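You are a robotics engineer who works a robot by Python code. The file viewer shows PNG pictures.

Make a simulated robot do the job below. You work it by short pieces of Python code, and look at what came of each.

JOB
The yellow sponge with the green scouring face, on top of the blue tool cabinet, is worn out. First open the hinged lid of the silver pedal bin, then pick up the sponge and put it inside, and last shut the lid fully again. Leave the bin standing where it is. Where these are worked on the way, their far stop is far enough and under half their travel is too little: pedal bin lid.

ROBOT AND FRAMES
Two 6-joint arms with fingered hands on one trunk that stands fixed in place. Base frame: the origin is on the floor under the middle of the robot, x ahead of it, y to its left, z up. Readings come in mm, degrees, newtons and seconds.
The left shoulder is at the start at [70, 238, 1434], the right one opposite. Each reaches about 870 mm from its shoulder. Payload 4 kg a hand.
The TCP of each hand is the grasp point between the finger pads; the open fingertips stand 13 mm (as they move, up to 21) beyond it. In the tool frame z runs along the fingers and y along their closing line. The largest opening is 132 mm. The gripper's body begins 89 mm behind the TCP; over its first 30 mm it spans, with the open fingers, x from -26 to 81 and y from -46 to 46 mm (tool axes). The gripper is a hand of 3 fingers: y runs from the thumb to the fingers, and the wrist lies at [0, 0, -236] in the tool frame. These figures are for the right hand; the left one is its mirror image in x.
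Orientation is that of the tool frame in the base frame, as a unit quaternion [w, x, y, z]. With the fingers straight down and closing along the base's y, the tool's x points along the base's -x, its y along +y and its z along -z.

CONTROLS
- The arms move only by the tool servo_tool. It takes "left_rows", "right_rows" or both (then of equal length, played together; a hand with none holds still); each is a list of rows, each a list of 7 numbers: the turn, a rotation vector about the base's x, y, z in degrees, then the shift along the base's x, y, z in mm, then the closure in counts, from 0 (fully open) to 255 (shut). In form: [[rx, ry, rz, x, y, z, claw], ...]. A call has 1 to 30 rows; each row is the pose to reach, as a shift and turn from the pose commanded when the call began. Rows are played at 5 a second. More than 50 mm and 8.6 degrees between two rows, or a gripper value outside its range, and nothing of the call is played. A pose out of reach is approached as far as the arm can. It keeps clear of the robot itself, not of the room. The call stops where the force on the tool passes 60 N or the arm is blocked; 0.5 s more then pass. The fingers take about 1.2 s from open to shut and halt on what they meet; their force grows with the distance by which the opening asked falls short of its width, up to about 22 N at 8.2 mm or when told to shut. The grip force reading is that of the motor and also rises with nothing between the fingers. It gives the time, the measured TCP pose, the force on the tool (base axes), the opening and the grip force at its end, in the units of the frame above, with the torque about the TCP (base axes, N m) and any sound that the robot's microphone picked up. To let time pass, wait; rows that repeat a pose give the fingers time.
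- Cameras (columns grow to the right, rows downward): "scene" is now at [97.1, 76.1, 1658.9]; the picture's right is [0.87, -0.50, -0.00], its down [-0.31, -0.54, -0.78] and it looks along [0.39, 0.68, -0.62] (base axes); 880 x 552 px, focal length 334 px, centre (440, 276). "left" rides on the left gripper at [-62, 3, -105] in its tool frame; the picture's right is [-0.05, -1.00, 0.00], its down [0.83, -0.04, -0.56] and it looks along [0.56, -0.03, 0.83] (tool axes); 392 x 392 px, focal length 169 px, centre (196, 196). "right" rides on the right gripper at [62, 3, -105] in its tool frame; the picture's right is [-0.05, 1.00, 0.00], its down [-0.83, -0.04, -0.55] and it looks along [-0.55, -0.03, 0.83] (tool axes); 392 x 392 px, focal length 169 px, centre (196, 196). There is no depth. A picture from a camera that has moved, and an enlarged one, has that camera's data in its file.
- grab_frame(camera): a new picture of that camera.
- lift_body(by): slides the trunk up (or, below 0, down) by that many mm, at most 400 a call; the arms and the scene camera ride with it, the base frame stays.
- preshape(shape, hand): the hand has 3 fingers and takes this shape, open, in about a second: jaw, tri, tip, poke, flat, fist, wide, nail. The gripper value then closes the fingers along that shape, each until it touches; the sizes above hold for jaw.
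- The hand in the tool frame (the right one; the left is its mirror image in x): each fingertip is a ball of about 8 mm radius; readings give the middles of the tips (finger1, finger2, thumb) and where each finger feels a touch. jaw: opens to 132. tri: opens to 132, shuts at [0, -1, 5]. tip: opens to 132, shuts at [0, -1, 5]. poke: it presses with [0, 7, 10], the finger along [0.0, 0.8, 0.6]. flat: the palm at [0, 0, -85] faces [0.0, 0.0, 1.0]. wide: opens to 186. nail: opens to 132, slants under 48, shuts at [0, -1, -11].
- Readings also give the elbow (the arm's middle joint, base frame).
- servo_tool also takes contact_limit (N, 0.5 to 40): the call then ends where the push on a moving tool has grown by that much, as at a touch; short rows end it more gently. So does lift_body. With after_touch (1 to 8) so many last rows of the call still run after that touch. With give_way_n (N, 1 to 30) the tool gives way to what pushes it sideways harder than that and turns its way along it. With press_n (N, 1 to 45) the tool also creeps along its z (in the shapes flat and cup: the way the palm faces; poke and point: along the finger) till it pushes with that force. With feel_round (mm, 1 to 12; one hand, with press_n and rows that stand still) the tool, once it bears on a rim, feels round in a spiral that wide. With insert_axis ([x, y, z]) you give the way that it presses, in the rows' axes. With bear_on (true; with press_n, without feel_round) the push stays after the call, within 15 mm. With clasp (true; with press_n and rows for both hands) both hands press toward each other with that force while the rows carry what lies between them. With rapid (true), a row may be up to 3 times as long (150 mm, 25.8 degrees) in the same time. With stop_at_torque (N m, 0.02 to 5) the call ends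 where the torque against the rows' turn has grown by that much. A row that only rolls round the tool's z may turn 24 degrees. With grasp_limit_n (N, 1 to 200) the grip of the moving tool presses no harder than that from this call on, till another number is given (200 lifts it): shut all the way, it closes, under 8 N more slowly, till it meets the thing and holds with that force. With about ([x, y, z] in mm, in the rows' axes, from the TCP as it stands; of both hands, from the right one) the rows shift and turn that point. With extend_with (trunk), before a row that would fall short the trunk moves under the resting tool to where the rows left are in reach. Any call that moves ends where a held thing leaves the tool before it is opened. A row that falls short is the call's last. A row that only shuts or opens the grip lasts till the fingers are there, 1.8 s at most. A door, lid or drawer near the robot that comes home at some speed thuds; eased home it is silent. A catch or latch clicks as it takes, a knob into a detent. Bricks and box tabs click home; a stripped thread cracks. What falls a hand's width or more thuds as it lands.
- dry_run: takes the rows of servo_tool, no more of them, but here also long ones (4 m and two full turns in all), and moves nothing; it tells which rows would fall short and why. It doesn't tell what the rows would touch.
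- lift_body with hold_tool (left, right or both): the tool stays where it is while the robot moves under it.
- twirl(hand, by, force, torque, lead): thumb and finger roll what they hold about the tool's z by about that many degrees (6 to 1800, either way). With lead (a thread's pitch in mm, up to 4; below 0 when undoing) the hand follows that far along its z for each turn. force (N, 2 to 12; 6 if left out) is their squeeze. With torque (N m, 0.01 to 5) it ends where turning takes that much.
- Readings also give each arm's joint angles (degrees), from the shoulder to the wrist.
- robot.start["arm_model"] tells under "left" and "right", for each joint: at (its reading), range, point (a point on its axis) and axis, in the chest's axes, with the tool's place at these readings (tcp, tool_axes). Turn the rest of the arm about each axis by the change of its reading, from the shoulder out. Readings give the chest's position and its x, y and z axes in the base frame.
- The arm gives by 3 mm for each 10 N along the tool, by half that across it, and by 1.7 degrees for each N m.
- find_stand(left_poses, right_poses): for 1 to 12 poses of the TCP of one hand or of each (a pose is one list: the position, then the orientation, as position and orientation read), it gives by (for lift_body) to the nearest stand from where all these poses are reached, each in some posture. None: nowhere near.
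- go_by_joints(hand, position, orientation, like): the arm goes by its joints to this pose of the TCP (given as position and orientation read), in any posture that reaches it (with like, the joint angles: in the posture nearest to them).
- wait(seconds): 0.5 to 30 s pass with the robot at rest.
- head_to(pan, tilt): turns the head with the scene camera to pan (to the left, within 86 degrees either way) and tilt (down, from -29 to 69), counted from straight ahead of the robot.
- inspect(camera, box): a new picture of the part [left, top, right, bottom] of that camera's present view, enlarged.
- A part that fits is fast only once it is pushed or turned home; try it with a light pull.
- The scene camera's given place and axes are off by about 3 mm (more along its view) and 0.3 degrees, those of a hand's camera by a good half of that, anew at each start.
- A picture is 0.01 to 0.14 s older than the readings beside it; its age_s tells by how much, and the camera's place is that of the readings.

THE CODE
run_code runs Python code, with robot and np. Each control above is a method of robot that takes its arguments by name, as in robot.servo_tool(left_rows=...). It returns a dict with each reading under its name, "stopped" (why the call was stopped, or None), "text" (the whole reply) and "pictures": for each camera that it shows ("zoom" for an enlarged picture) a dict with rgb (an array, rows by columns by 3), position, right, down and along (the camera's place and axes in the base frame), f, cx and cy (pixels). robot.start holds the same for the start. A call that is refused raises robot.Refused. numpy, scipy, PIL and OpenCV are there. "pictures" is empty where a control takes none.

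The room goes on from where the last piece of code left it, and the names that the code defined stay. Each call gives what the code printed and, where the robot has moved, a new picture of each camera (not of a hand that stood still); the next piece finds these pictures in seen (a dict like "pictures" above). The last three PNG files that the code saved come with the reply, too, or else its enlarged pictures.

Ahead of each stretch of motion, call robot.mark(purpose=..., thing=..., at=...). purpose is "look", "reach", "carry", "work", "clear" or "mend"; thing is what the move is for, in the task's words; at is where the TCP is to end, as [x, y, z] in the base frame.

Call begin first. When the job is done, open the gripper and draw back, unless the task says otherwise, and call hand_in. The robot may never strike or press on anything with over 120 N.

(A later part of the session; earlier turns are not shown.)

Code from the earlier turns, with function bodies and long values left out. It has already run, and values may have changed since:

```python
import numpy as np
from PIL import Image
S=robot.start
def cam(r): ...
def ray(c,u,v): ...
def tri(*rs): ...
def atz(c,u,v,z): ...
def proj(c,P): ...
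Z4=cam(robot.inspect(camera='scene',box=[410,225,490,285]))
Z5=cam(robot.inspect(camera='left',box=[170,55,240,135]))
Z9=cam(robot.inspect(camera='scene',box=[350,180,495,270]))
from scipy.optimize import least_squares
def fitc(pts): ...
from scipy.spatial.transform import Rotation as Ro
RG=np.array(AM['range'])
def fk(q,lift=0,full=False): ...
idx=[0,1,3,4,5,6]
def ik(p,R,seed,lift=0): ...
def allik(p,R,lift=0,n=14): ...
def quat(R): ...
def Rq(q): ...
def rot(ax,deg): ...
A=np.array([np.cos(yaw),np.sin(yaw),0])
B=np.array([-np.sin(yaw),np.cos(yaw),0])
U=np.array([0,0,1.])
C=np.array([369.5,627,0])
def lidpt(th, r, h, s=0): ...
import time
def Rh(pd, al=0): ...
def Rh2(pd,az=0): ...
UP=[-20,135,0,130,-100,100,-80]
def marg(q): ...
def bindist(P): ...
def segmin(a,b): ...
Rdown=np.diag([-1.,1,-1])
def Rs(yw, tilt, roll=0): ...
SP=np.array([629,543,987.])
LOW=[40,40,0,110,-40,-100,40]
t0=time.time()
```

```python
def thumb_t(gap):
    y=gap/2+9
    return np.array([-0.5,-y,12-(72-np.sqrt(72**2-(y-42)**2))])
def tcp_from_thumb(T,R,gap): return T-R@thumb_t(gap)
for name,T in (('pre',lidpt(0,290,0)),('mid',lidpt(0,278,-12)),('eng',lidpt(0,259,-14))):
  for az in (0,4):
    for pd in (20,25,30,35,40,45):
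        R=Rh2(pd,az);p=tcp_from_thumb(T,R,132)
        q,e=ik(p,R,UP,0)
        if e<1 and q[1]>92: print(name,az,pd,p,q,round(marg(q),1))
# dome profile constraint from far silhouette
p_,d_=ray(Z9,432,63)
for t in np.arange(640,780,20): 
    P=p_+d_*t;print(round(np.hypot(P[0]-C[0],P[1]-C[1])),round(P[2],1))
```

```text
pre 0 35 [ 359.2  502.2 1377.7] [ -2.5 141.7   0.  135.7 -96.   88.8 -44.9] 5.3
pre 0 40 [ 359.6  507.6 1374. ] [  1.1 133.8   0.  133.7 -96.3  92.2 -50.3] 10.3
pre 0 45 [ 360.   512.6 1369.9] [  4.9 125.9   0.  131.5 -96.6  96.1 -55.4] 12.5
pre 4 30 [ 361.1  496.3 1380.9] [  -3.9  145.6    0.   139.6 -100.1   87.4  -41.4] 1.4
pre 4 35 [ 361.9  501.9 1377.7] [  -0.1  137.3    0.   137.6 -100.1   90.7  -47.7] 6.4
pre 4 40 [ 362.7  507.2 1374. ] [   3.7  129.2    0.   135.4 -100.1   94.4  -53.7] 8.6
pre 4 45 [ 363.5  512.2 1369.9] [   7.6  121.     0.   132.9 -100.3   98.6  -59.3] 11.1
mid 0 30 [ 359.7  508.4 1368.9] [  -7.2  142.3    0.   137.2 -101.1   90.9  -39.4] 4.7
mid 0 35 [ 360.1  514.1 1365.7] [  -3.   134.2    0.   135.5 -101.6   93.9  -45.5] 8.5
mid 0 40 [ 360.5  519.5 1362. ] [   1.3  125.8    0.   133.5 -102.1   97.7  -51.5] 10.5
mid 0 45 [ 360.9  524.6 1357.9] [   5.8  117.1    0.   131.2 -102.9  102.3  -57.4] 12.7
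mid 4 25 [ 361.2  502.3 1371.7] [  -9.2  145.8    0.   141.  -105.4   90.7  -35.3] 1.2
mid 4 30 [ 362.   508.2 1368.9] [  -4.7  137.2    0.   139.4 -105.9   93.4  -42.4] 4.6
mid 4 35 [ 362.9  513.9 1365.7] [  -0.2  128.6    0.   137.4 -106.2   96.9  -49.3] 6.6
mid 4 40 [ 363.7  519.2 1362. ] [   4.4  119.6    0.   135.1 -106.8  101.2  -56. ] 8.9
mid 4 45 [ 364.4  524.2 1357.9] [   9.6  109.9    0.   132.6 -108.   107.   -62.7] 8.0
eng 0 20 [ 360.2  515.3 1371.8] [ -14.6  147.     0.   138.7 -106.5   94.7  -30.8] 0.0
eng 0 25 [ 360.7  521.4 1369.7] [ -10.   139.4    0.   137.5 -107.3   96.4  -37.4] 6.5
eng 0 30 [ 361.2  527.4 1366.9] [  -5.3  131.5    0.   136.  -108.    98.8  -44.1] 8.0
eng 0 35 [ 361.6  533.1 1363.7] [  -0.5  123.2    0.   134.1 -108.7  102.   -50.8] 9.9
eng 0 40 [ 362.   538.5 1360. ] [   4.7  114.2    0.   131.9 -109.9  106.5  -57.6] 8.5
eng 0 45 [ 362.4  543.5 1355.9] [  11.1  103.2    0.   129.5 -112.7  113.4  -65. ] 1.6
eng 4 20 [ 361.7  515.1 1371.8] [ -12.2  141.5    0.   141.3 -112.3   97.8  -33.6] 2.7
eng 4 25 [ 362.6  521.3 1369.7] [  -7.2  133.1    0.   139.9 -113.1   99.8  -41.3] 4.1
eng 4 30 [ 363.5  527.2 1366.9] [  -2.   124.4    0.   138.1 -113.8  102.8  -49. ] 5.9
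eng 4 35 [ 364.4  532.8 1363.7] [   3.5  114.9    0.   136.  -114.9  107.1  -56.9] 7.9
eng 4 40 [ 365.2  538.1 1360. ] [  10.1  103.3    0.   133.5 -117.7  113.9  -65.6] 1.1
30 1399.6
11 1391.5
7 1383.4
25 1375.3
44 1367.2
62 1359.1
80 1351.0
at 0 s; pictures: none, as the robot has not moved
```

```python
from scipy.spatial.transform import Slerp
st={'p':np.array(S['left_position']),'R':Rq(S['left_orientation']),'q':np.array(S['left_joint angles']),'c':0}
def mkrows(path):
    return [[*map(float,np.degrees(Ro.from_matrix(R@st['R'].T).as_rotvec())),*map(float,p-st['p']),float(c)] for p,R,c in path]
def show(r):
    print('stop:',r['stopped'],'| t',r['clock'],'| p',r['left_position'],'q',r['left_orientation'],'F',r['left_force'],'T',r['left_torque'],'gap',r['left_finger_gap'],'grip',r['left_grip_force'])
    print('  tips',r['left_fingertips'],'J',r['left_joint angles'],'chest',r['chest position'])
def play(path,verbose=False,**kw):
    r=robot.servo_tool(left_rows=mkrows(path),**kw)
    if r['stopped']: st['p']=np.array(r['left_position']);st['R']=Rq(r['left_orientation'])
    else: st['p']=np.array(path[-1][0],float);st['R']=path[-1][1]
    st['q']=np.array(r['left_joint angles']);st['c']=path[-1][2];st['r']=r
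    if verbose: print(r['text'])
    else: show(r)
    print('  err',np.array(r['left_position'])-path[-1][0],np.degrees(Ro.from_matrix(Rq(r['left_orientation'])@path[-1][1].T).as_rotvec()))
    return r
def check(path,lift=0,q=None,every=1):
    q=st['q'].copy() if q is None else np.array(q,float);pp,pR=path[0][0],path[0][1]
    for i,(p,R,c) in enumerate(path):
        q,e=ik(p,R,q,lift);P=fk(q,lift,True)[2]
        if i%every==0 or i==len(path)-1: print(i,p,'c',round(c),'J',q[idx],'m',round(marg(q),1),'e',round(e,1),'step',round(np.linalg.norm(p-pp),1),round(np.degrees(Ro.from_matrix(R@pR.T).magnitude()),1),'fore',round(min(segmin(P[4],P[5]),segmin(P[3],P[4]))))
        pp,pR=p,R
    return q
def ease(n): 
    t=np.arange(1,n+1)/n;return .5*(1-np.cos(np.pi*t))*.6+.4*t
def line(p1,R1,c1,n,p0=None,R0_=None,c0=None):
    p0=st['p'] if p0 is None else p0;R0_=st['R'] if R0_ is None else R0_;c0=st['c'] if c0 is None else c0
    sl=Slerp([0,1],Ro.from_matrix([R0_,R1]))
    return [(p0+(np.array(p1)-p0)*t,sl(min(t,1)).as_matrix(),c0+(c1-c0)*t) for t in ease(n)]
Rpre=Rh2(36);ppre=tcp_from_thumb(lidpt(0,290,0),Rpre,132)
path=line(ppre,Rpre,0,12)
check(path)
for p,R,c in path: print(p+R@thumb_t(132))
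print(robot.dry_run(left_rows=mkrows(path))['text'])
```

```text
0 [ 325.8  498.7 1558.7] c 0 J [ 15.1 138.2  85.1 -45.3 108.4 -94.5] m 6.6 e 0.0 step 0.0 0.0 fore 439
1 [ 328.   499.  1546.7] c 0 J [ 16.2 137.7  89.5 -48.4 106.2 -92.6] m 8.8 e 0.0 step 12.2 3.4 fore 437
2 [ 330.9  499.4 1531.3] c 0 J [ 17.4 137.   94.9 -52.5 103.7 -89.9] m 10.0 e 0.0 step 15.7 4.4 fore 432
3 [ 334.2  499.9 1513.2] c 0 J [ 18.2 136.2 101.1 -57.4 101.  -86.4] m 10.8 e 0.0 step 18.4 5.2 fore 421
4 [ 337.9  500.4 1493.1] c 0 J [ 18.5 135.4 107.6 -63.   98.6 -82. ] m 11.6 e 0.0 step 20.4 5.7 fore 405
5 [ 341.8  500.9 1472. ] c 0 J [ 17.9 134.6 114.  -69.1  96.5 -77. ] m 12.4 e 0.0 step 21.4 6.0 fore 384
6 [ 345.7  501.4 1450.9] c 0 J [ 16.1 134.1 120.  -75.3  94.9 -71.4] m 12.9 e 0.0 step 21.4 6.0 fore 361
7 [ 349.4  501.9 1430.8] c 0 J [ 13.2 134.3 125.2 -81.2  93.5 -65.5] m 12.7 e 0.0 step 20.4 5.7 fore 337
8 [ 352.7  502.4 1412.7] c 0 J [  9.4 135.2 129.3 -86.5  92.2 -59.6] m 11.8 e 0.0 step 18.4 5.2 fore 316
9 [ 355.5  502.8 1397.3] c 0 J [  5.1 136.8 132.2 -90.8  91.1 -54.1] m 10.2 e 0.0 step 15.7 4.4 fore 300
10 [ 357.7  503.1 1385.3] c 0 J [  1.2 138.6 134.2 -94.   90.1 -49.4] m 8.4 e 0.0 step 12.2 3.4 fore 287
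11 [ 359.3  503.3 1377. ] c 0 J [ -1.8 140.1 135.3 -96.1  89.5 -46. ] m 6.9 e 0.0 step 8.4 2.4 fore 279
[ 326.   423.9 1551.7]
[ 327.9  424.8 1535.2]
[ 330.3  426.3 1514.2]
[ 333.2  428.6 1489.5]
[ 336.5  431.8 1462.5]
[ 340.   435.9 1434.4]
[ 343.6  440.7 1406.7]
[ 347.   445.9 1380.8]
[ 350.2  451.1 1357.9]
[ 352.9  455.9 1338.7]
[ 355.1  459.7 1324. ]
[ 356.6  462.5 1314. ]
every row is in reach
left fingertips at the last pose, as now bent (base frame): [[373.0, 548.0, 1435.0], [349.0, 550.0, 1435.0], [354.0, 461.0, 1315.0]]
at 0 s; pictures: scene
```

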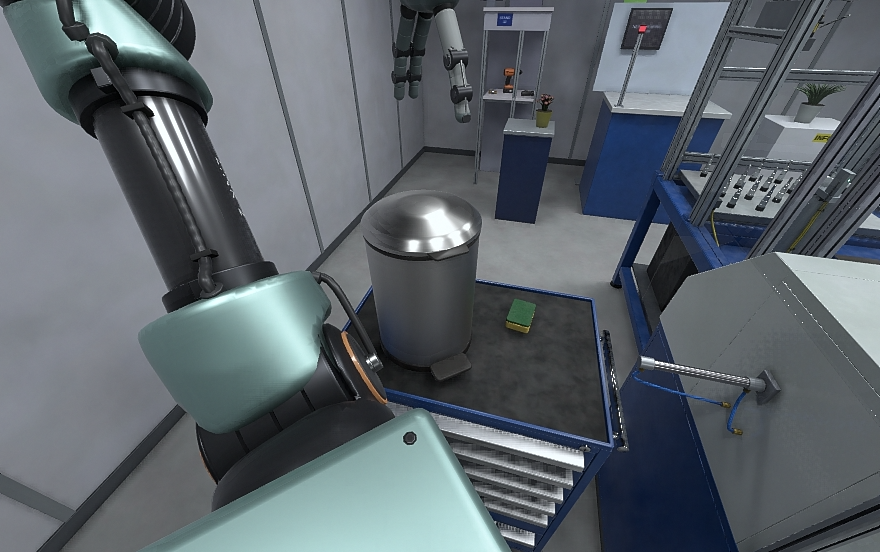

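```python
from scipy.interpolate import PchipInterpolator as PC
from scipy.optimize import brentq
rr=np.linspace(0,1,80)
under=np.array([(r,2.5) for r in np.linspace(248,267,40)]+[(268,5)]+[(r,-1) for r in np.linspace(150,248,160)])
ph=np.linspace(0,np.pi/2,150)
over=np.array([(r,7.5) for r in np.linspace(248,267,40)]+[(268,5)]+[(125+123*np.cos(a),8+35*np.sin(a)) for a in ph])
def to_tool(pts,rel):
    # lid points -> tool (y,z), origin at tab's edge
    d=268-pts[:,0];h=pts[:,1]-5;c,s=np.cos(np.radians(rel)),np.sin(np.radians(rel))
    return np.c_[-d*s+h*c,d*c+h*s]
def capd(P,y,z): 
    dz=np.maximum(P[:,1]-z,0)
    return np.hypot(P[:,0]-y,dz).min()-8
def cage(th,pd,gap,e,slack=0):
    rel=th-pd;Pu=to_tool(under,rel);Po=to_tool(over,rel)
    # thumb ball centre at z=e past the edge
    lo=-200
    ys=np.arange(-160,60,.25)
    y=next(y for y in ys if capd(Pu,y,e)<=slack)
    fy=y+gap+17
    clr=capd(Po,fy,e)
    R=Rh2(pd)
    T=lidpt(th,268,5)+R@np.array([0,y,e])
    c,s=np.cos(np.radians(rel)),np.sin(np.radians(rel))
    return tcp_from_thumb(T,R,gap),R,dict(rel=rel,thumb_depth=-y*s+e*c,fing_depth=-fy*s+e*c,fclear=clr,thumb=T)
q=np.array([-1.8,140,0,135,-96,89,-46])
for th,pd,gap,e in [(0,26,132,14),(5,26,125,14),(15,27,100,16),(30,33,60,17),(45,42,42,17),(60,50,36,17),(75,57,36,17),(85,58,36,17),(90,58,38,17),(95,56,42,17),(100,54,46,16),(105,51,55,15),(110,47,70,15)]:
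    p,R,i=cage(th,pd,gap,e)
    q,er=ik(p,R,q)
    print(th,p,q[idx],'m',round(marg(q),1),round(er,1),{k:np.round(v,1) for k,v in i.items()})
```

```text
0 [ 360.7  522.  1373.3] [  -8.4  138.4  137.2 -106.8   96.5  -39.3] m 6.8 0.0 {'rel': np.int64(-26), 'thumb_depth': np.float64(8.3), 'fing_depth': np.float64(73.6), 'fclear': np.float64(77.9), 'thumb': array([ 358.9,  492.7, 1304.1])}
5 [ 360.6  520.4 1394.2] [  -5.   140.7  136.5 -103.9   95.4  -42.4] m 6.3 0.0 {'rel': np.int64(-21), 'thumb_depth': np.float64(9.6), 'fing_depth': np.float64(60.5), 'fclear': np.float64(79.5), 'thumb': array([ 359. ,  494.2, 1327.4])}
15 [ 360.8  522.4 1429.1] [   1.   142.3  134.1 -100.1   94.7  -49.6] m 4.7 0.0 {'rel': np.int64(-12), 'thumb_depth': np.float64(13.6), 'fing_depth': np.float64(37.9), 'fclear': np.float64(67.8), 'thumb': array([ 359.9,  504.5, 1372. ])}
30 [ 362.3  541.7 1472.2] [  9.7 137.7 126.2 -96.4  96.6 -64.6] m 9.3 0.0 {'rel': np.int64(-3), 'thumb_depth': np.float64(16.3), 'fing_depth': np.float64(20.4), 'fclear': np.float64(38.2), 'thumb': array([ 361.9,  530.4, 1433. ])}
45 [ 365.4  581.  1514.5] [ 14.6 133.3 111.7 -92.1  97.8 -82. ] m 13.7 0.0 {'rel': np.int64(3), 'thumb_depth': np.float64(17.7), 'fing_depth': np.float64(14.6), 'fclear': np.float64(24.3), 'thumb': array([ 364.9,  569.1, 1484.9])}
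60 [ 369.6  634.2 1550. ] [ 12.5 132.7  93.  -87.1  96.6 -98.5] m 14.3 0.0 {'rel': np.int64(10), 'thumb_depth': np.float64(19.7), 'fing_depth': np.float64(10.5), 'fclear': np.float64(20.9), 'thumb': array([ 369. ,  620.3, 1524.6])}
75 [ 374.5  696.7 1572.5] [   3.3  133.9   69.5  -79.8   94.2 -115.8] m 13.1 0.0 {'rel': np.int64(18), 'thumb_depth': np.float64(22.3), 'fing_depth': np.float64(6.0), 'fclear': np.float64(22.4), 'thumb': array([ 373.7,  679.8, 1549. ])}
85 [ 377.8  739.1 1577.3] [  -4.4  134.1   55.3  -76.7   91.7 -125.3] m 12.9 0.0 {'rel': np.int64(27), 'thumb_depth': np.float64(26.2), 'fing_depth': np.float64(2.1), 'fclear': np.float64(19.0), 'thumb': array([ 377. ,  721.8, 1554.1])}
90 [ 379.5  760.9 1577.1] [  -9.1  134.1   47.7  -74.6   90.2 -130.2] m 12.9 0.0 {'rel': np.int64(32), 'thumb_depth': np.float64(28.7), 'fing_depth': np.float64(-0.4), 'fclear': np.float64(18.4), 'thumb': array([ 378.6,  742.8, 1553.3])}
95 [ 381.2  781.8 1574.6] [ -11.7  133.4   44.1  -75.3   87.6 -132.4] m 13.6 0.0 {'rel': np.int64(39), 'thumb_depth': np.float64(33.2), 'fing_depth': np.float64(-3.9), 'fclear': np.float64(17.9), 'thumb': array([ 380.2,  763.1, 1548.7])}
100 [ 382.8  802.1 1570.6] [ -14.3  132.6   40.8  -75.8   84.8 -134.3] m 14.4 0.0 {'rel': np.int64(46), 'thumb_depth': np.float64(37.4), 'fing_depth': np.float64(-7.9), 'fclear': np.float64(17.5), 'thumb': array([ 381.8,  782.9, 1542.7])}
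105 [ 384.3  821.6 1564.2] [ -14.9  131.2   40.8  -78.6   81.3 -133.9] m 15.8 0.0 {'rel': np.int64(54), 'thumb_depth': np.float64(44.6), 'fing_depth': np.float64(-13.6), 'fclear': np.float64(19.1), 'thumb': array([ 383.2,  800.7, 1532.1])}
110 [ 385.6  837.9 1550.8] [ -11.9  128.2   46.5  -86.    77.5 -129.6] m 18.8 0.0 {'rel': np.int64(63), 'thumb_depth': np.float64(60.5), 'fing_depth': np.float64(-17.0), 'fclear': np.float64(18.5), 'thumb': array([ 384.2,  813.9, 1512.1])}
at 0 s; pictures: none, as the robot has not moved
```

```python
robot.mark(purpose='reach',thing='pedal bin lid',at=[float(x) for x in ppre])
r=play(path,verbose=True)
```

```text
clock: 3.5
left_position: [357.9, 501.7, 1378.2]
left_orientation: [0.017, 0.033, 0.891, 0.452]
left_force: [0.0, 0.0, 0.0]
left_torque: [0.02, -0.01, 0.0]
left_finger_gap: 132.2
left_grip_force: 0.1
left_shape: jaw
left_fingertips: [[-11.2, 74.3, 5.0], [12.1, 74.1, 5.5], [-0.7, -75.3, 3.9]]
left_joint angles: [0.0, 138.8, 0.0, 136.4, -96.0, 91.1, -46.3]
left_elbow: [97.3, 450.8, 1676.4]
right_position: [657.4, -238.2, 1159.5]
right_orientation: [-0.001, 0.0, 1.0, -0.001]
right_force: [-0.5, 0.9, -0.8]
right_torque: [0.02, -0.01, -0.01]
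right_finger_gap: 131.5
right_grip_force: 0.1
right_shape: jaw
right_fingertips: [[12.8, 73.4, 4.7], [-12.8, 74.9, 4.8], [-0.4, -74.8, 3.8]]
right_joint angles: [57.7, 0.0, 0.0, 58.0, -0.1, -115.7, -90.0]
right_elbow: [360.9, -237.1, 1287.6]
left joints allow a turn about the tool's z of: [120.0, -210.0]
trunk travel left (down, up): [-880.0, 60.0]
chest position: [4.7, 0.7, 1433.9]
chest axes: [[1.0, 0.0, -0.0029], [0.0, 1.0, -0.0005], [0.0029, 0.0005, 1.0]]
head pan, tilt: [60.0, 38.3]
  err [-1.4 -1.6  1.2] [-0.2 -0.   0.2]
at 4 s; pictures: scene, left
```

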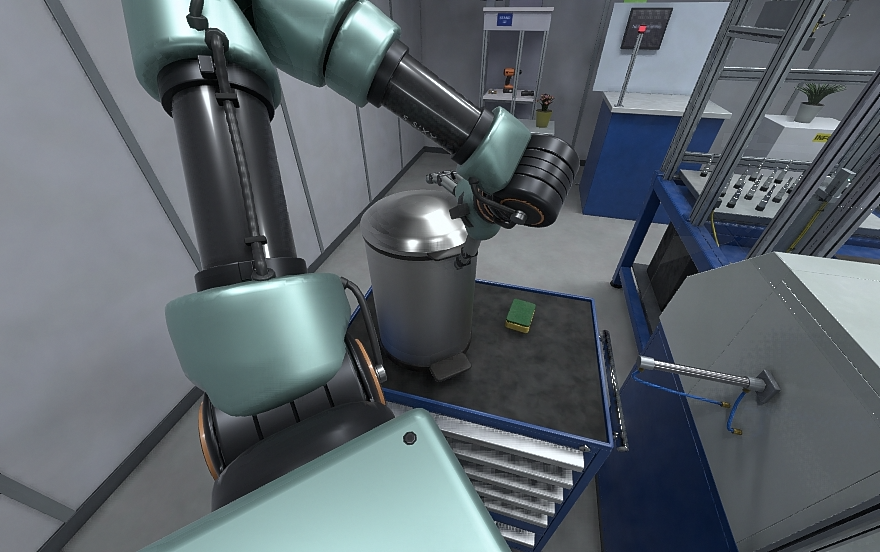

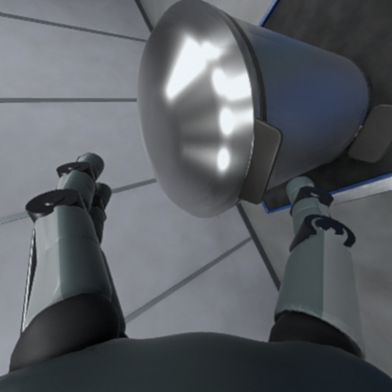

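```python
from PIL import ImageDraw
def overlay(c,pts,name,scale=1,rad=3):
    im=Image.fromarray(np.array(c['rgb']).astype(np.uint8));im=im.resize((im.width*scale,im.height*scale),Image.LANCZOS);d=ImageDraw.Draw(im)
    for P in pts:
        if (np.array(P)-c['position'])@c['along']<=0: continue
        u,v=proj(c,P)*scale;d.ellipse([u-rad,v-rad,u+rad,v+rad],outline=(255,0,0))
    im.save(name)
def lidpts(th):
    o=[lidpt(th,268,7.5,s) for s in (-34,0,34)]+[lidpt(th,125,43)]
    o+=[lidpt(th,125+123*np.cos(a),0,123*np.sin(a)) for a in np.radians(np.arange(0,360,15))]
    return o
def tips(r):
    return [np.array(r['left_position'])+Rq(r['left_orientation'])@np.array(t) for t in r['left_fingertips']]
Za=cam(robot.inspect(camera='left',box=[215,100,345,230]))
Zb=cam(robot.inspect(camera='scene',box=[410,225,500,285]))
overlay(Za,lidpts(0)+tips(r),'a.png',2);overlay(Zb,lidpts(0)+tips(r),'b.png');overlay(seen['left'],lidpts(0)+tips(r),'c.png',2)
print(tips(r))
```

```text
[array([ 372.6,  548.7, 1435.2]), array([ 349.4,  550.7, 1434.7]), array([ 355.6,  460.4, 1315.1])]
at 4 s; pictures: a.png, b.png, c.png
```

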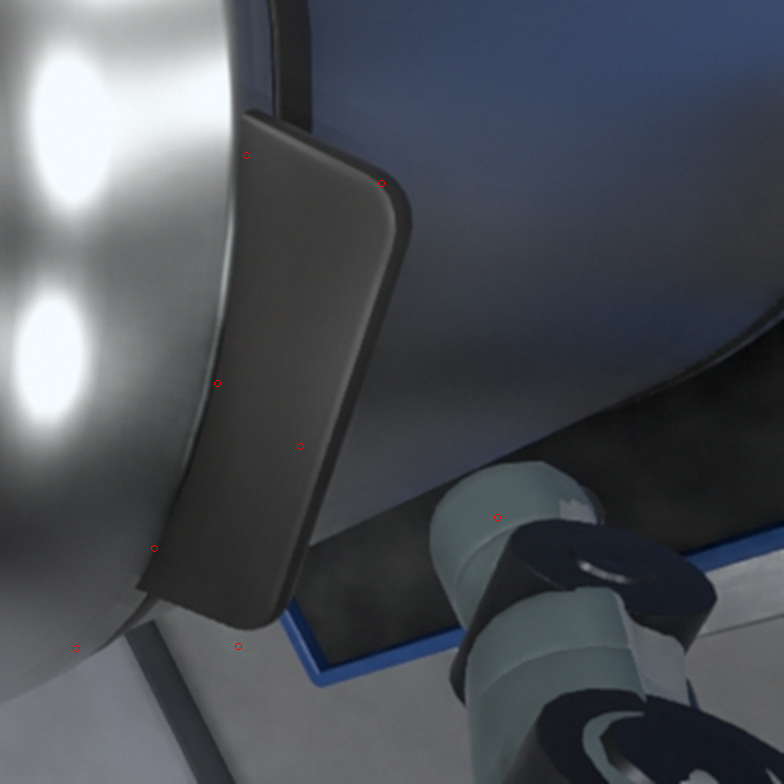

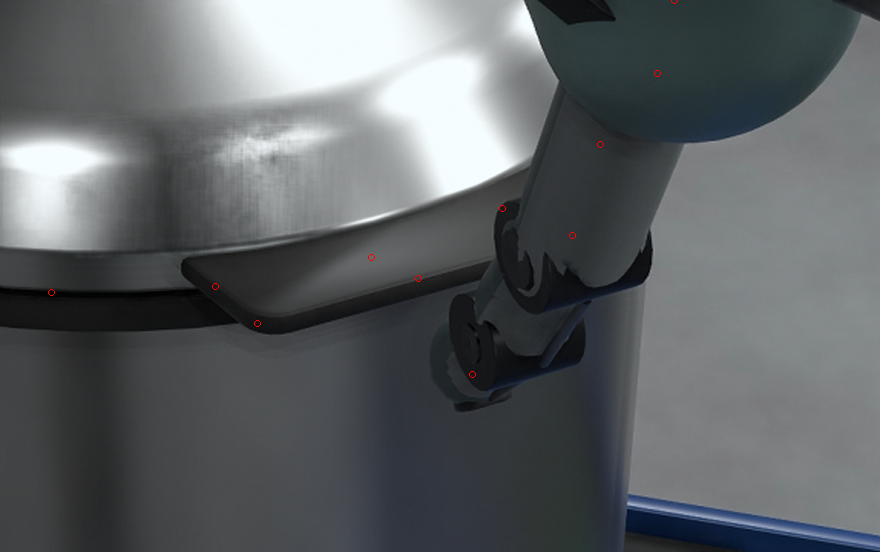

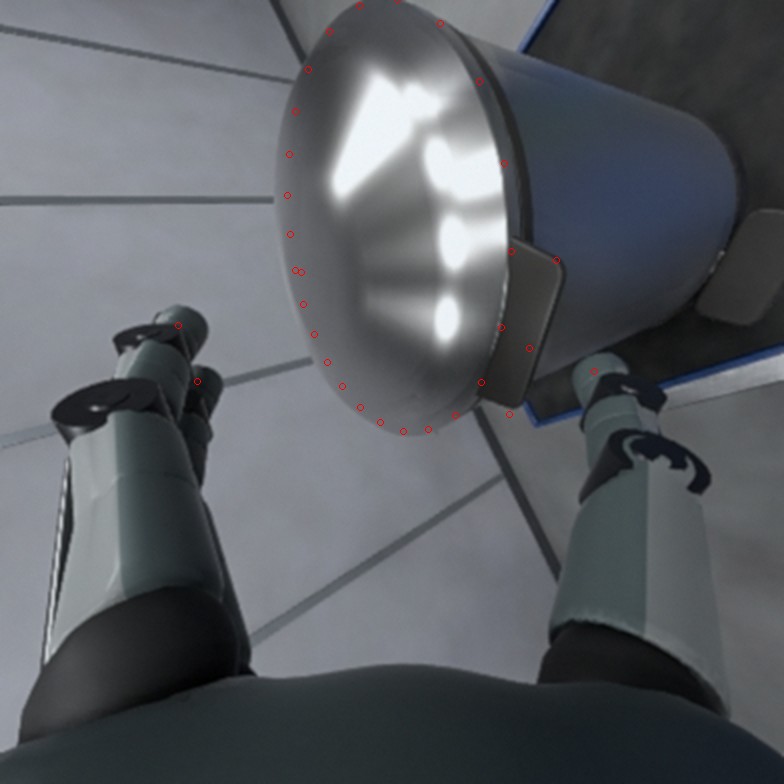

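```python
for nm,a,b,c_ in (('outer L',(308,322),(180,327),(266/2,641/2)),('outer R',(619,238),(206,118),(405/2,190/2)),('inner L',(233,260),(117,331),(138/2,587/2)),('inner R',(582,168),(136,94),(244/2,112/2))):
    print(nm,'all',tri(ray(Z4,*a),ray(Z5,*b),ray(Za,*c_)),'hand only',tri(ray(Z5,*b),ray(Za,*c_)),'scene+new',tri(ray(Z4,*a),ray(Za,*c_)))
Zc=cam(robot.inspect(camera='scene',box=[340,0,600,240]))
```

```text
outer L all (array([ 324.7,  486.3, 1320.1]), [1.8, 1.2, 2.5]) hand only (array([ 322.7,  486.8, 1314.5]), [0.1, 0.1]) scene+new (array([ 325.3,  485.7, 1320.4]), [2.1, 2.1])
outer R all (array([ 391.6,  481.7, 1319.9]), [1.1, 1.0, 1.9]) hand only (array([ 391.3,  482.3, 1315.2]), [0.5, 0.5]) scene+new (array([ 391.2,  480. , 1321.6]), [1.2, 1.2])
inner L all (array([ 322. ,  511.3, 1320.1]), [1.9, 1.2, 2.5]) hand only (array([ 320.3,  512.1, 1315.2]), [0.4, 0.4]) scene+new (array([ 322.7,  511. , 1320.3]), [2.1, 2.1])
inner R all (array([ 397.9,  506. , 1320.1]), [1.6, 1.6, 2.2]) hand only (array([ 397.3,  507.5, 1314.2]), [0.1, 0.1]) scene+new (array([ 397.6,  502.8, 1322.7]), [1.3, 1.3])
at 4 s; pictures: 020_zoom.png
```

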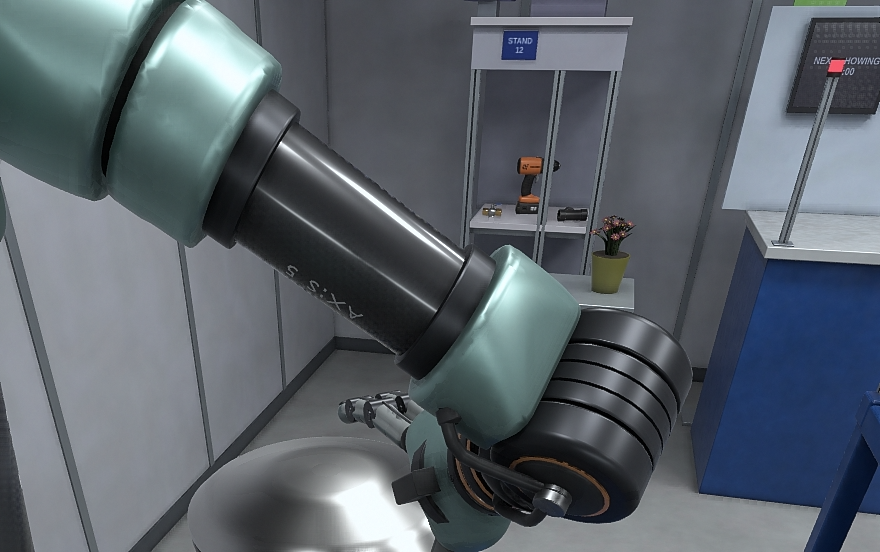

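```python
H=C+125*B+[0,0,1310]
SCH=np.array([(0,27,132,14.5),(5,27,125,15),(15,29,100,17),(30,34,62,18),(45,42,44,19),(60,50,38,19),(75,57,36,19),(85,58,36,19),(90,58,38,19),(95,56,42,18),(100,54,46,17),(105,51,55,16),(110,47,70,15)],float)
sch=PC(SCH[:,0],SCH[:,1:])
def claw(gap): return 255*(1-gap/132)
def arcpose(th,dg=0):
    pd,gap,e=sch(th);p,R,i=cage(th,pd,gap,e)
    return (p,R,claw(gap+dg))
eng=[]
for rr_,h,pd in [(287,-3,35.5),(281,-10,34),(272,-15,31.5),(263,-16,28.5)]:
    R=Rh2(pd);eng.append((tcp_from_thumb(lidpt(0,rr_,h),R,132),R,0))
path=eng+[arcpose(t) for t in (0,2,5,9,13.5,18.5,23.5,28.5,33.5,38,41.5,44,45)]
check(path)
for p,R,c in path[:8]: print(p+R@thumb_t(132*(1-c/255)))
d=robot.dry_run(left_rows=mkrows(path))['text'];print(d)
if 'every row is in reach' in d:
    robot.mark(purpose='work',thing='pedal bin lid',at=[float(x) for x in path[-1][0]])
    r=play(path,verbose=True,grasp_limit_n=5)
```

```text
0 [ 359.5  505.7 1370.4] c 0 J [ -2.9 138.7 135.7 -98.   90.5 -44.9] m 8.3 e 0.0 step 0.0 0.0 fore 272
1 [ 359.8  510.  1364.4] c 0 J [  -4.5  137.3  136.1 -100.7   92.1  -43.3] m 7.9 e 0.0 step 7.4 1.5 fore 264
2 [ 360.3  516.2 1361. ] c 0 J [  -6.5  136.   136.6 -104.1   94.3  -41.6] m 7.4 e 0.0 step 7.0 2.5 fore 255
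3 [ 360.7  521.6 1361.8] c 0 J [  -8.3  135.8  136.9 -107.    96.4  -40. ] m 7.1 e 0.0 step 5.6 3.0 fore 249
4 [ 360.8  523.3 1368.4] c 0 J [  -8.2  136.5  137.  -107.4   97.   -39.9] m 7.0 e 0.0 step 6.8 1.5 fore 251
5 [ 360.8  522.8 1376.9] c 5 J [  -6.8  137.4  136.8 -106.3   96.7  -41.1] m 7.2 e 0.0 step 8.5 0.0 fore 257
6 [ 360.7  522.2 1389.1] c 14 J [  -4.8  138.6  136.3 -104.7   96.2  -43. ] m 7.7 e 0.0 step 12.3 0.0 fore 265
7 [ 360.7  522.1 1403.7] c 31 J [  -2.2  139.6  135.5 -102.8   95.7  -45.8] m 7.4 e 0.0 step 14.5 0.5 fore 276
8 [ 360.9  523.8 1418.6] c 54 J [   0.8  139.6  134.1 -100.9   95.5  -49.7] m 7.4 e 0.0 step 15.1 1.1 fore 288
9 [ 361.2  527.3 1434.8] c 80 J [  3.9 139.2 132.2 -99.2  95.6 -54.1] m 7.8 e 0.0 step 16.5 1.3 fore 300
10 [ 361.6  532.8 1449.8] c 107 J [  6.7 138.2 129.8 -97.9  96.1 -58.7] m 8.8 e 0.0 step 16.0 1.6 fore 312
11 [ 362.2  540.4 1463.7] c 130 J [  9.2 136.7 127.  -96.9  96.9 -63.5] m 10.3 e 0.0 step 15.9 1.9 fore 323
12 [ 363.   550.9 1478.1] c 146 J [ 11.5 134.9 123.3 -96.1  97.7 -68.8] m 12.1 e 0.0 step 17.8 2.2 fore 335
13 [ 363.9  562.3 1490.7] c 158 J [ 13.3 133.5 119.4 -95.1  98.2 -73.9] m 13.5 e 0.0 step 17.0 2.4 fore 347
14 [ 364.7  572.2 1500.3] c 165 J [ 14.2 132.6 115.9 -94.2  98.4 -77.8] m 14.4 e 0.0 step 13.8 2.0 fore 357
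15 [ 365.3  579.7 1507. ] c 169 J [ 14.7 132.1 113.3 -93.5  98.4 -80.6] m 14.9 e 0.0 step 10.0 1.4 fore 363
16 [ 365.5  582.7 1509.7] c 170 J [ 14.8 132.  112.2 -93.3  98.4 -81.7] m 15.0 e 0.0 step 4.1 0.5 fore 366
[ 356.8  465.5 1307. ]
[ 357.3  471.5 1300. ]
[ 358.   480.5 1295. ]
[ 358.7  489.4 1294. ]
[ 358.9  492.9 1299.7]
[ 359.   493.4 1309. ]
[ 359.1  494.8 1322.8]
[ 359.3  497.9 1340.7]
every row is in reach
left fingertips at the last pose, as now bent (base frame): [[379.0, 633.0, 1562.0], [355.0, 635.0, 1562.0], [360.0, 534.0, 1452.0]]
clock: 8.1
left_position: [363.3, 582.2, 1511.3]
left_orientation: [0.015, 0.034, 0.912, 0.407]
left_force: [-0.2, -0.2, -0.6]
left_torque: [0.06, -0.02, -0.02]
left_finger_gap: 108.3
left_grip_force: 5.0
left_shape: jaw
left_fingertips: [[-11.7, 58.6, 5.9], [11.7, 58.0, 6.6], [0.5, -60.2, 4.6]]
left_touch: [-, -, [0.4, -50.6, 0.9]]
left_joint angles: [16.7, 131.4, 0.0, 113.5, -93.5, 99.9, -81.6]
left_elbow: [39.7, 476.6, 1645.7]
right_position: [657.1, -237.6, 1159.7]
right_orientation: [-0.001, 0.0, 1.0, -0.001]
right_force: [0.4, 1.0, 0.1]
right_torque: [-0.01, 0.01, -0.01]
right_finger_gap: 131.5
right_grip_force: 0.1
right_shape: jaw
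right_fingertips: [[12.8, 73.4, 4.7], [-12.8, 74.9, 4.8], [-0.4, -74.8, 3.8]]
right_joint angles: [57.7, 0.0, 0.0, 58.0, -0.1, -115.6, -90.0]
right_elbow: [356.3, -236.0, 1288.9]
left joints allow a turn about the tool's z of: [90.0, -250.0]
trunk travel left (down, up): [-880.0, 60.0]
chest position: [3.3, 0.5, 1432.9]
chest axes: [[1.0, 0.0, -0.0027], [0.0, 1.0, -0.001], [0.0027, 0.001, 1.0]]
head pan, tilt: [60.1, 38.3]
  err [-2.2 -0.5  1.6] [0.1 0.  0.2]
at 8 s; pictures: scene, left
```

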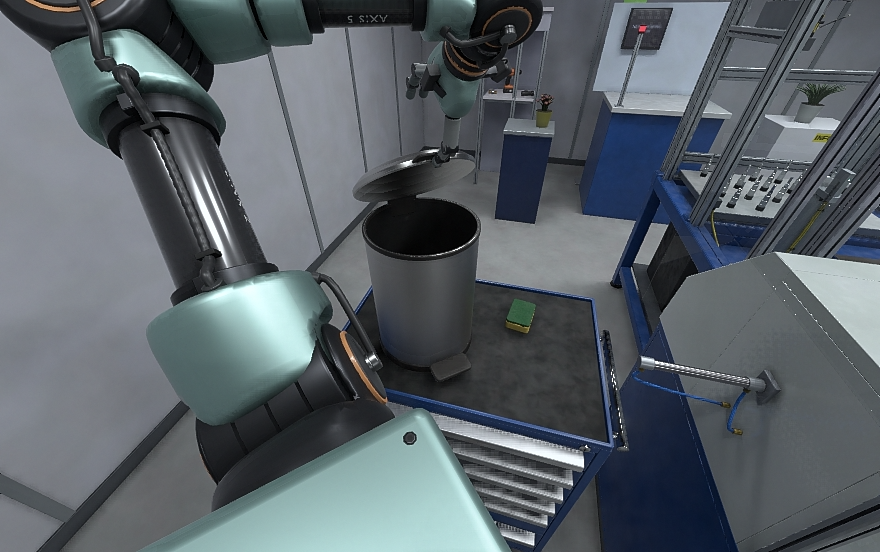

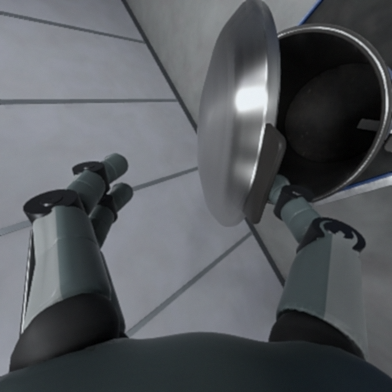

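```python
Za=cam(robot.inspect(camera='left',box=[190,90,360,260]))
Zb=cam(robot.inspect(camera='scene',box=[340,115,520,275]))
r=st['r']
overlay(Za,lidpts(38)+tips(r),'a.png',2);overlay(Zb,lidpts(38)+tips(r),'b.png')
Zc=cam(robot.inspect(camera='left',box=[260,10,392,210]))
Image.fromarray((np.clip((Zc['rgb']/255.)**0.55,0,1)*255).astype(np.uint8)).resize((784,784)).save('c.png')
T=tips(r)[2];v=T-H;print(T,np.hypot(v@B,v[2]),np.degrees(np.arctan2(v[2],-v@B)))
```

```text
[ 360.1  545.6 1463.4] 257.6011431298087 36.553738774976495
at 11 s; pictures: a.png, b.png, c.png
```

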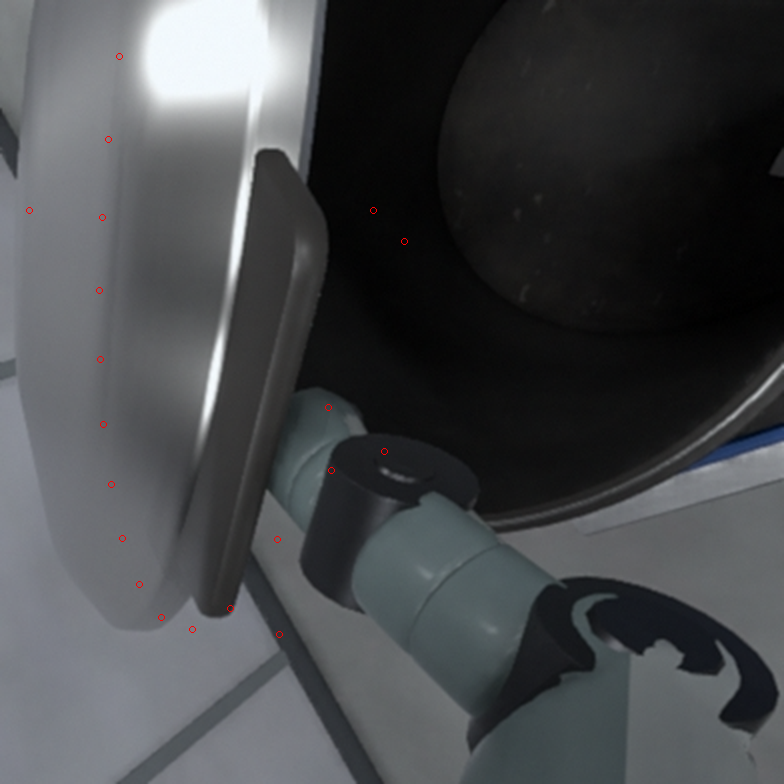

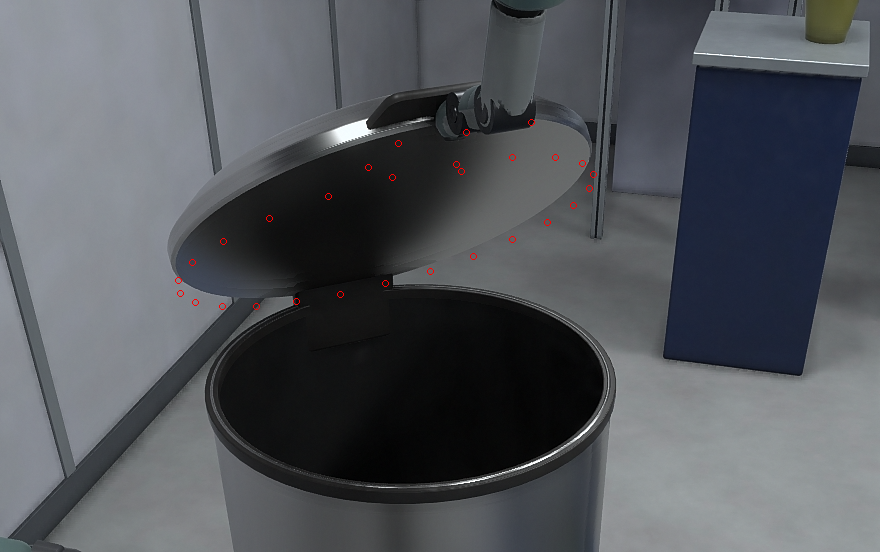

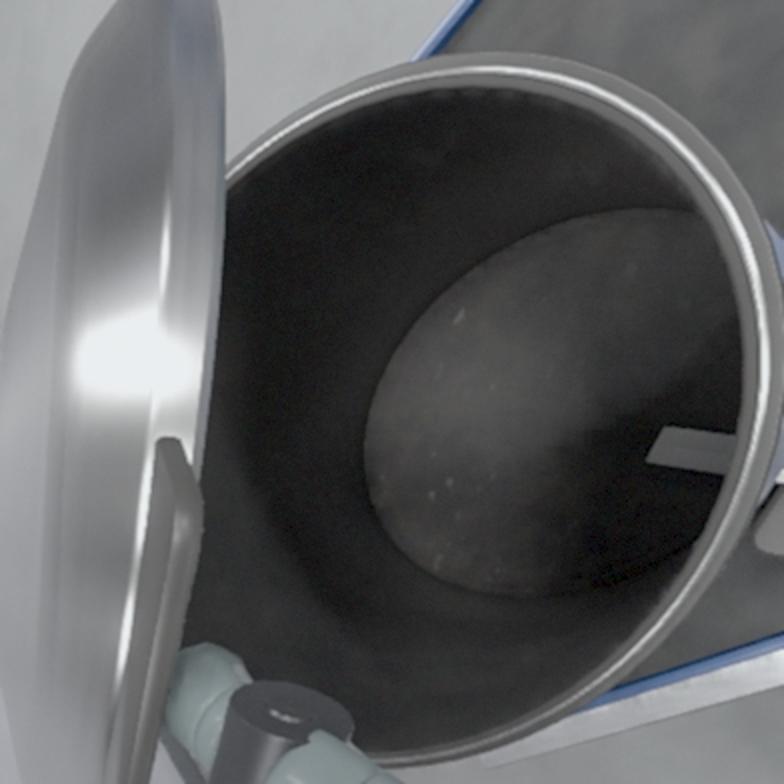

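```python
r=robot.wait(seconds=0.6);print(r['text']);st['r']=r
g=robot.grab_frame(camera='left');G=cam(g)
overlay(G,lidpts(44)+tips(r),'a.png',2)
Zb=cam(robot.inspect(camera='scene',box=[340,115,520,275]))
overlay(Zb,lidpts(44)+tips(r),'b.png')
T=tips(r)[2];v=T-H;print(T,np.hypot(v@B,v[2]),np.degrees(np.arctan2(v[2],-v@B)))
```

```text
clock: 11.7
left_position: [363.3, 582.1, 1511.2]
left_orientation: [0.016, 0.035, 0.913, 0.407]
left_force: [0.0, -0.5, -1.1]
left_mean force: [0.36, -0.3, -0.93]
left_torque: [0.01, 0.0, 0.0]
left_finger_gap: 42.1
left_grip_force: 0.1
left_shape: jaw
left_fingertips: [[-11.6, 29.7, 5.4], [12.0, 28.7, 5.1], [-0.3, -30.6, 5.2]]
left_touch: [-, -, [0.4, -21.6, 4.9]]
left_joint angles: [16.7, 131.4, 0.0, 113.5, -93.5, 99.9, -81.6]
left_elbow: [39.7, 476.6, 1645.7]
right_position: [657.0, -237.9, 1159.8]
right_orientation: [-0.001, 0.0, 1.0, -0.001]
right_force: [-0.1, 0.5, -0.3]
right_mean force: [-0.19, -0.19, -0.01]
right_torque: [0.01, -0.01, 0.01]
right_finger_gap: 131.5
right_grip_force: 0.1
right_shape: jaw
right_fingertips: [[12.8, 73.4, 4.7], [-12.8, 74.9, 4.8], [-0.4, -74.8, 3.8]]
right_joint angles: [57.7, 0.0, 0.0, 58.0, -0.1, -115.6, -90.0]
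right_elbow: [356.5, -237.1, 1285.5]
trunk travel left (down, up): [-880.0, 60.0]
chest position: [3.2, 0.3, 1433.0]
chest axes: [[1.0, 0.0, -0.0026], [0.0, 1.0, -0.0008], [0.0026, 0.0008, 1.0]]
head pan, tilt: [60.1, 38.3]
[ 362.3  565.5 1485. ] 255.96761482827978 43.12107490302572
at 12 s; pictures: scene, left, a.png, b.png
```

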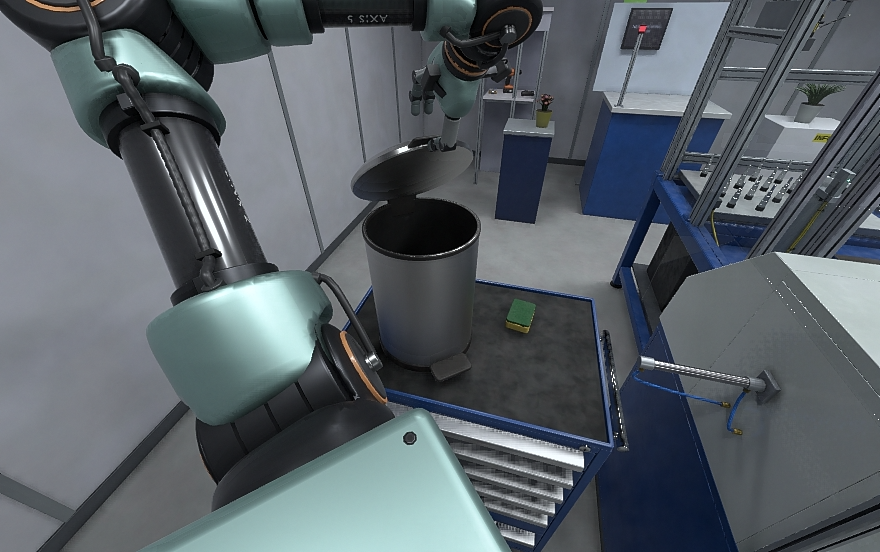

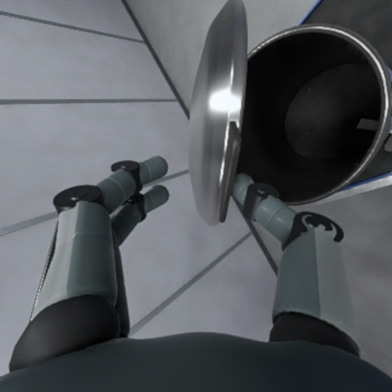

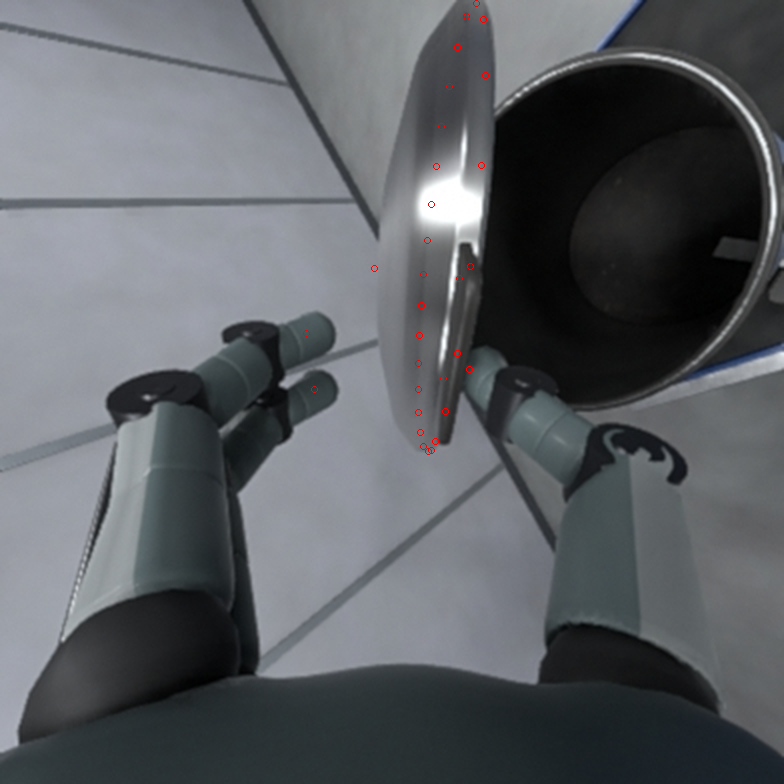

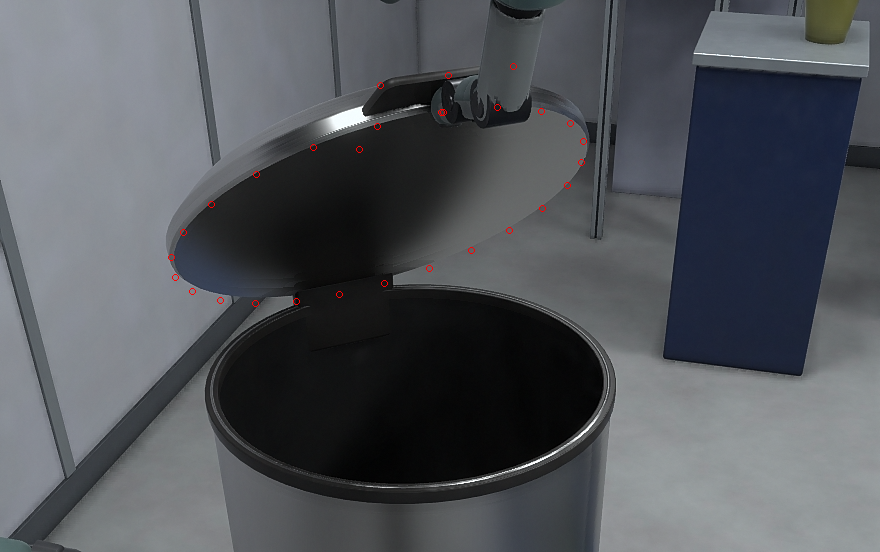

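```python
def lidgen(th,dy,dz,pts):  # pts given in closed position, hinge at C+dy*B, height dz
    h=C+dy*B+[0,0,dz];return h+(np.array(pts)-h)@rot(A,-th).T
an=np.radians(np.arange(0,360,.5))
ring=np.array([C+122.5*(np.cos(a)*A+np.sin(a)*B)+[0,0,1314] for a in an])
obs=np.array([(174,262),(185,283),(215,294),(260,297),(400,271),(460,249),(520,219),(565,186),(586,150),(578,122),(545,108),(365,119),(300,143),(240,178),(195,220)])
tabs=np.array([[324.2,486.9,1322.1],[391.8,482.7,1320.6]])
def res(x):
    P=np.array([proj(Zb,p) for p in lidgen(x[0],x[1],x[2],ring)])
    o=[np.linalg.norm(P-u,axis=1).min() for u in obs]
    return np.r_[o,proj(Zb,lidgen(x[0],x[1],x[2],tabs)[0])-[381,81]]
f=least_squares(res,[44,128,1314],diff_step=None,x_scale=[1,3,3]);print(f.x,f.fun)
overlay(Zb,list(lidgen(*f.x,ring[::20]))+list(lidgen(*f.x,tabs)),'b.png')
Zh=cam(robot.inspect(camera='scene',box=[375,180,435,225]))
Image.fromarray((np.clip((Zh['rgb']/255.)**0.5,0,1)*255).astype(np.uint8)).save('c.png')
```

```text
[  43.7  125.2 1316. ] [ 1.8  1.7  0.7  0.5  1.8  1.4  0.1  2.   1.   0.7  1.7  4.7  4.3  0.8
  4.6  0.2 -4.4]
at 12 s; pictures: b.png, c.png
```

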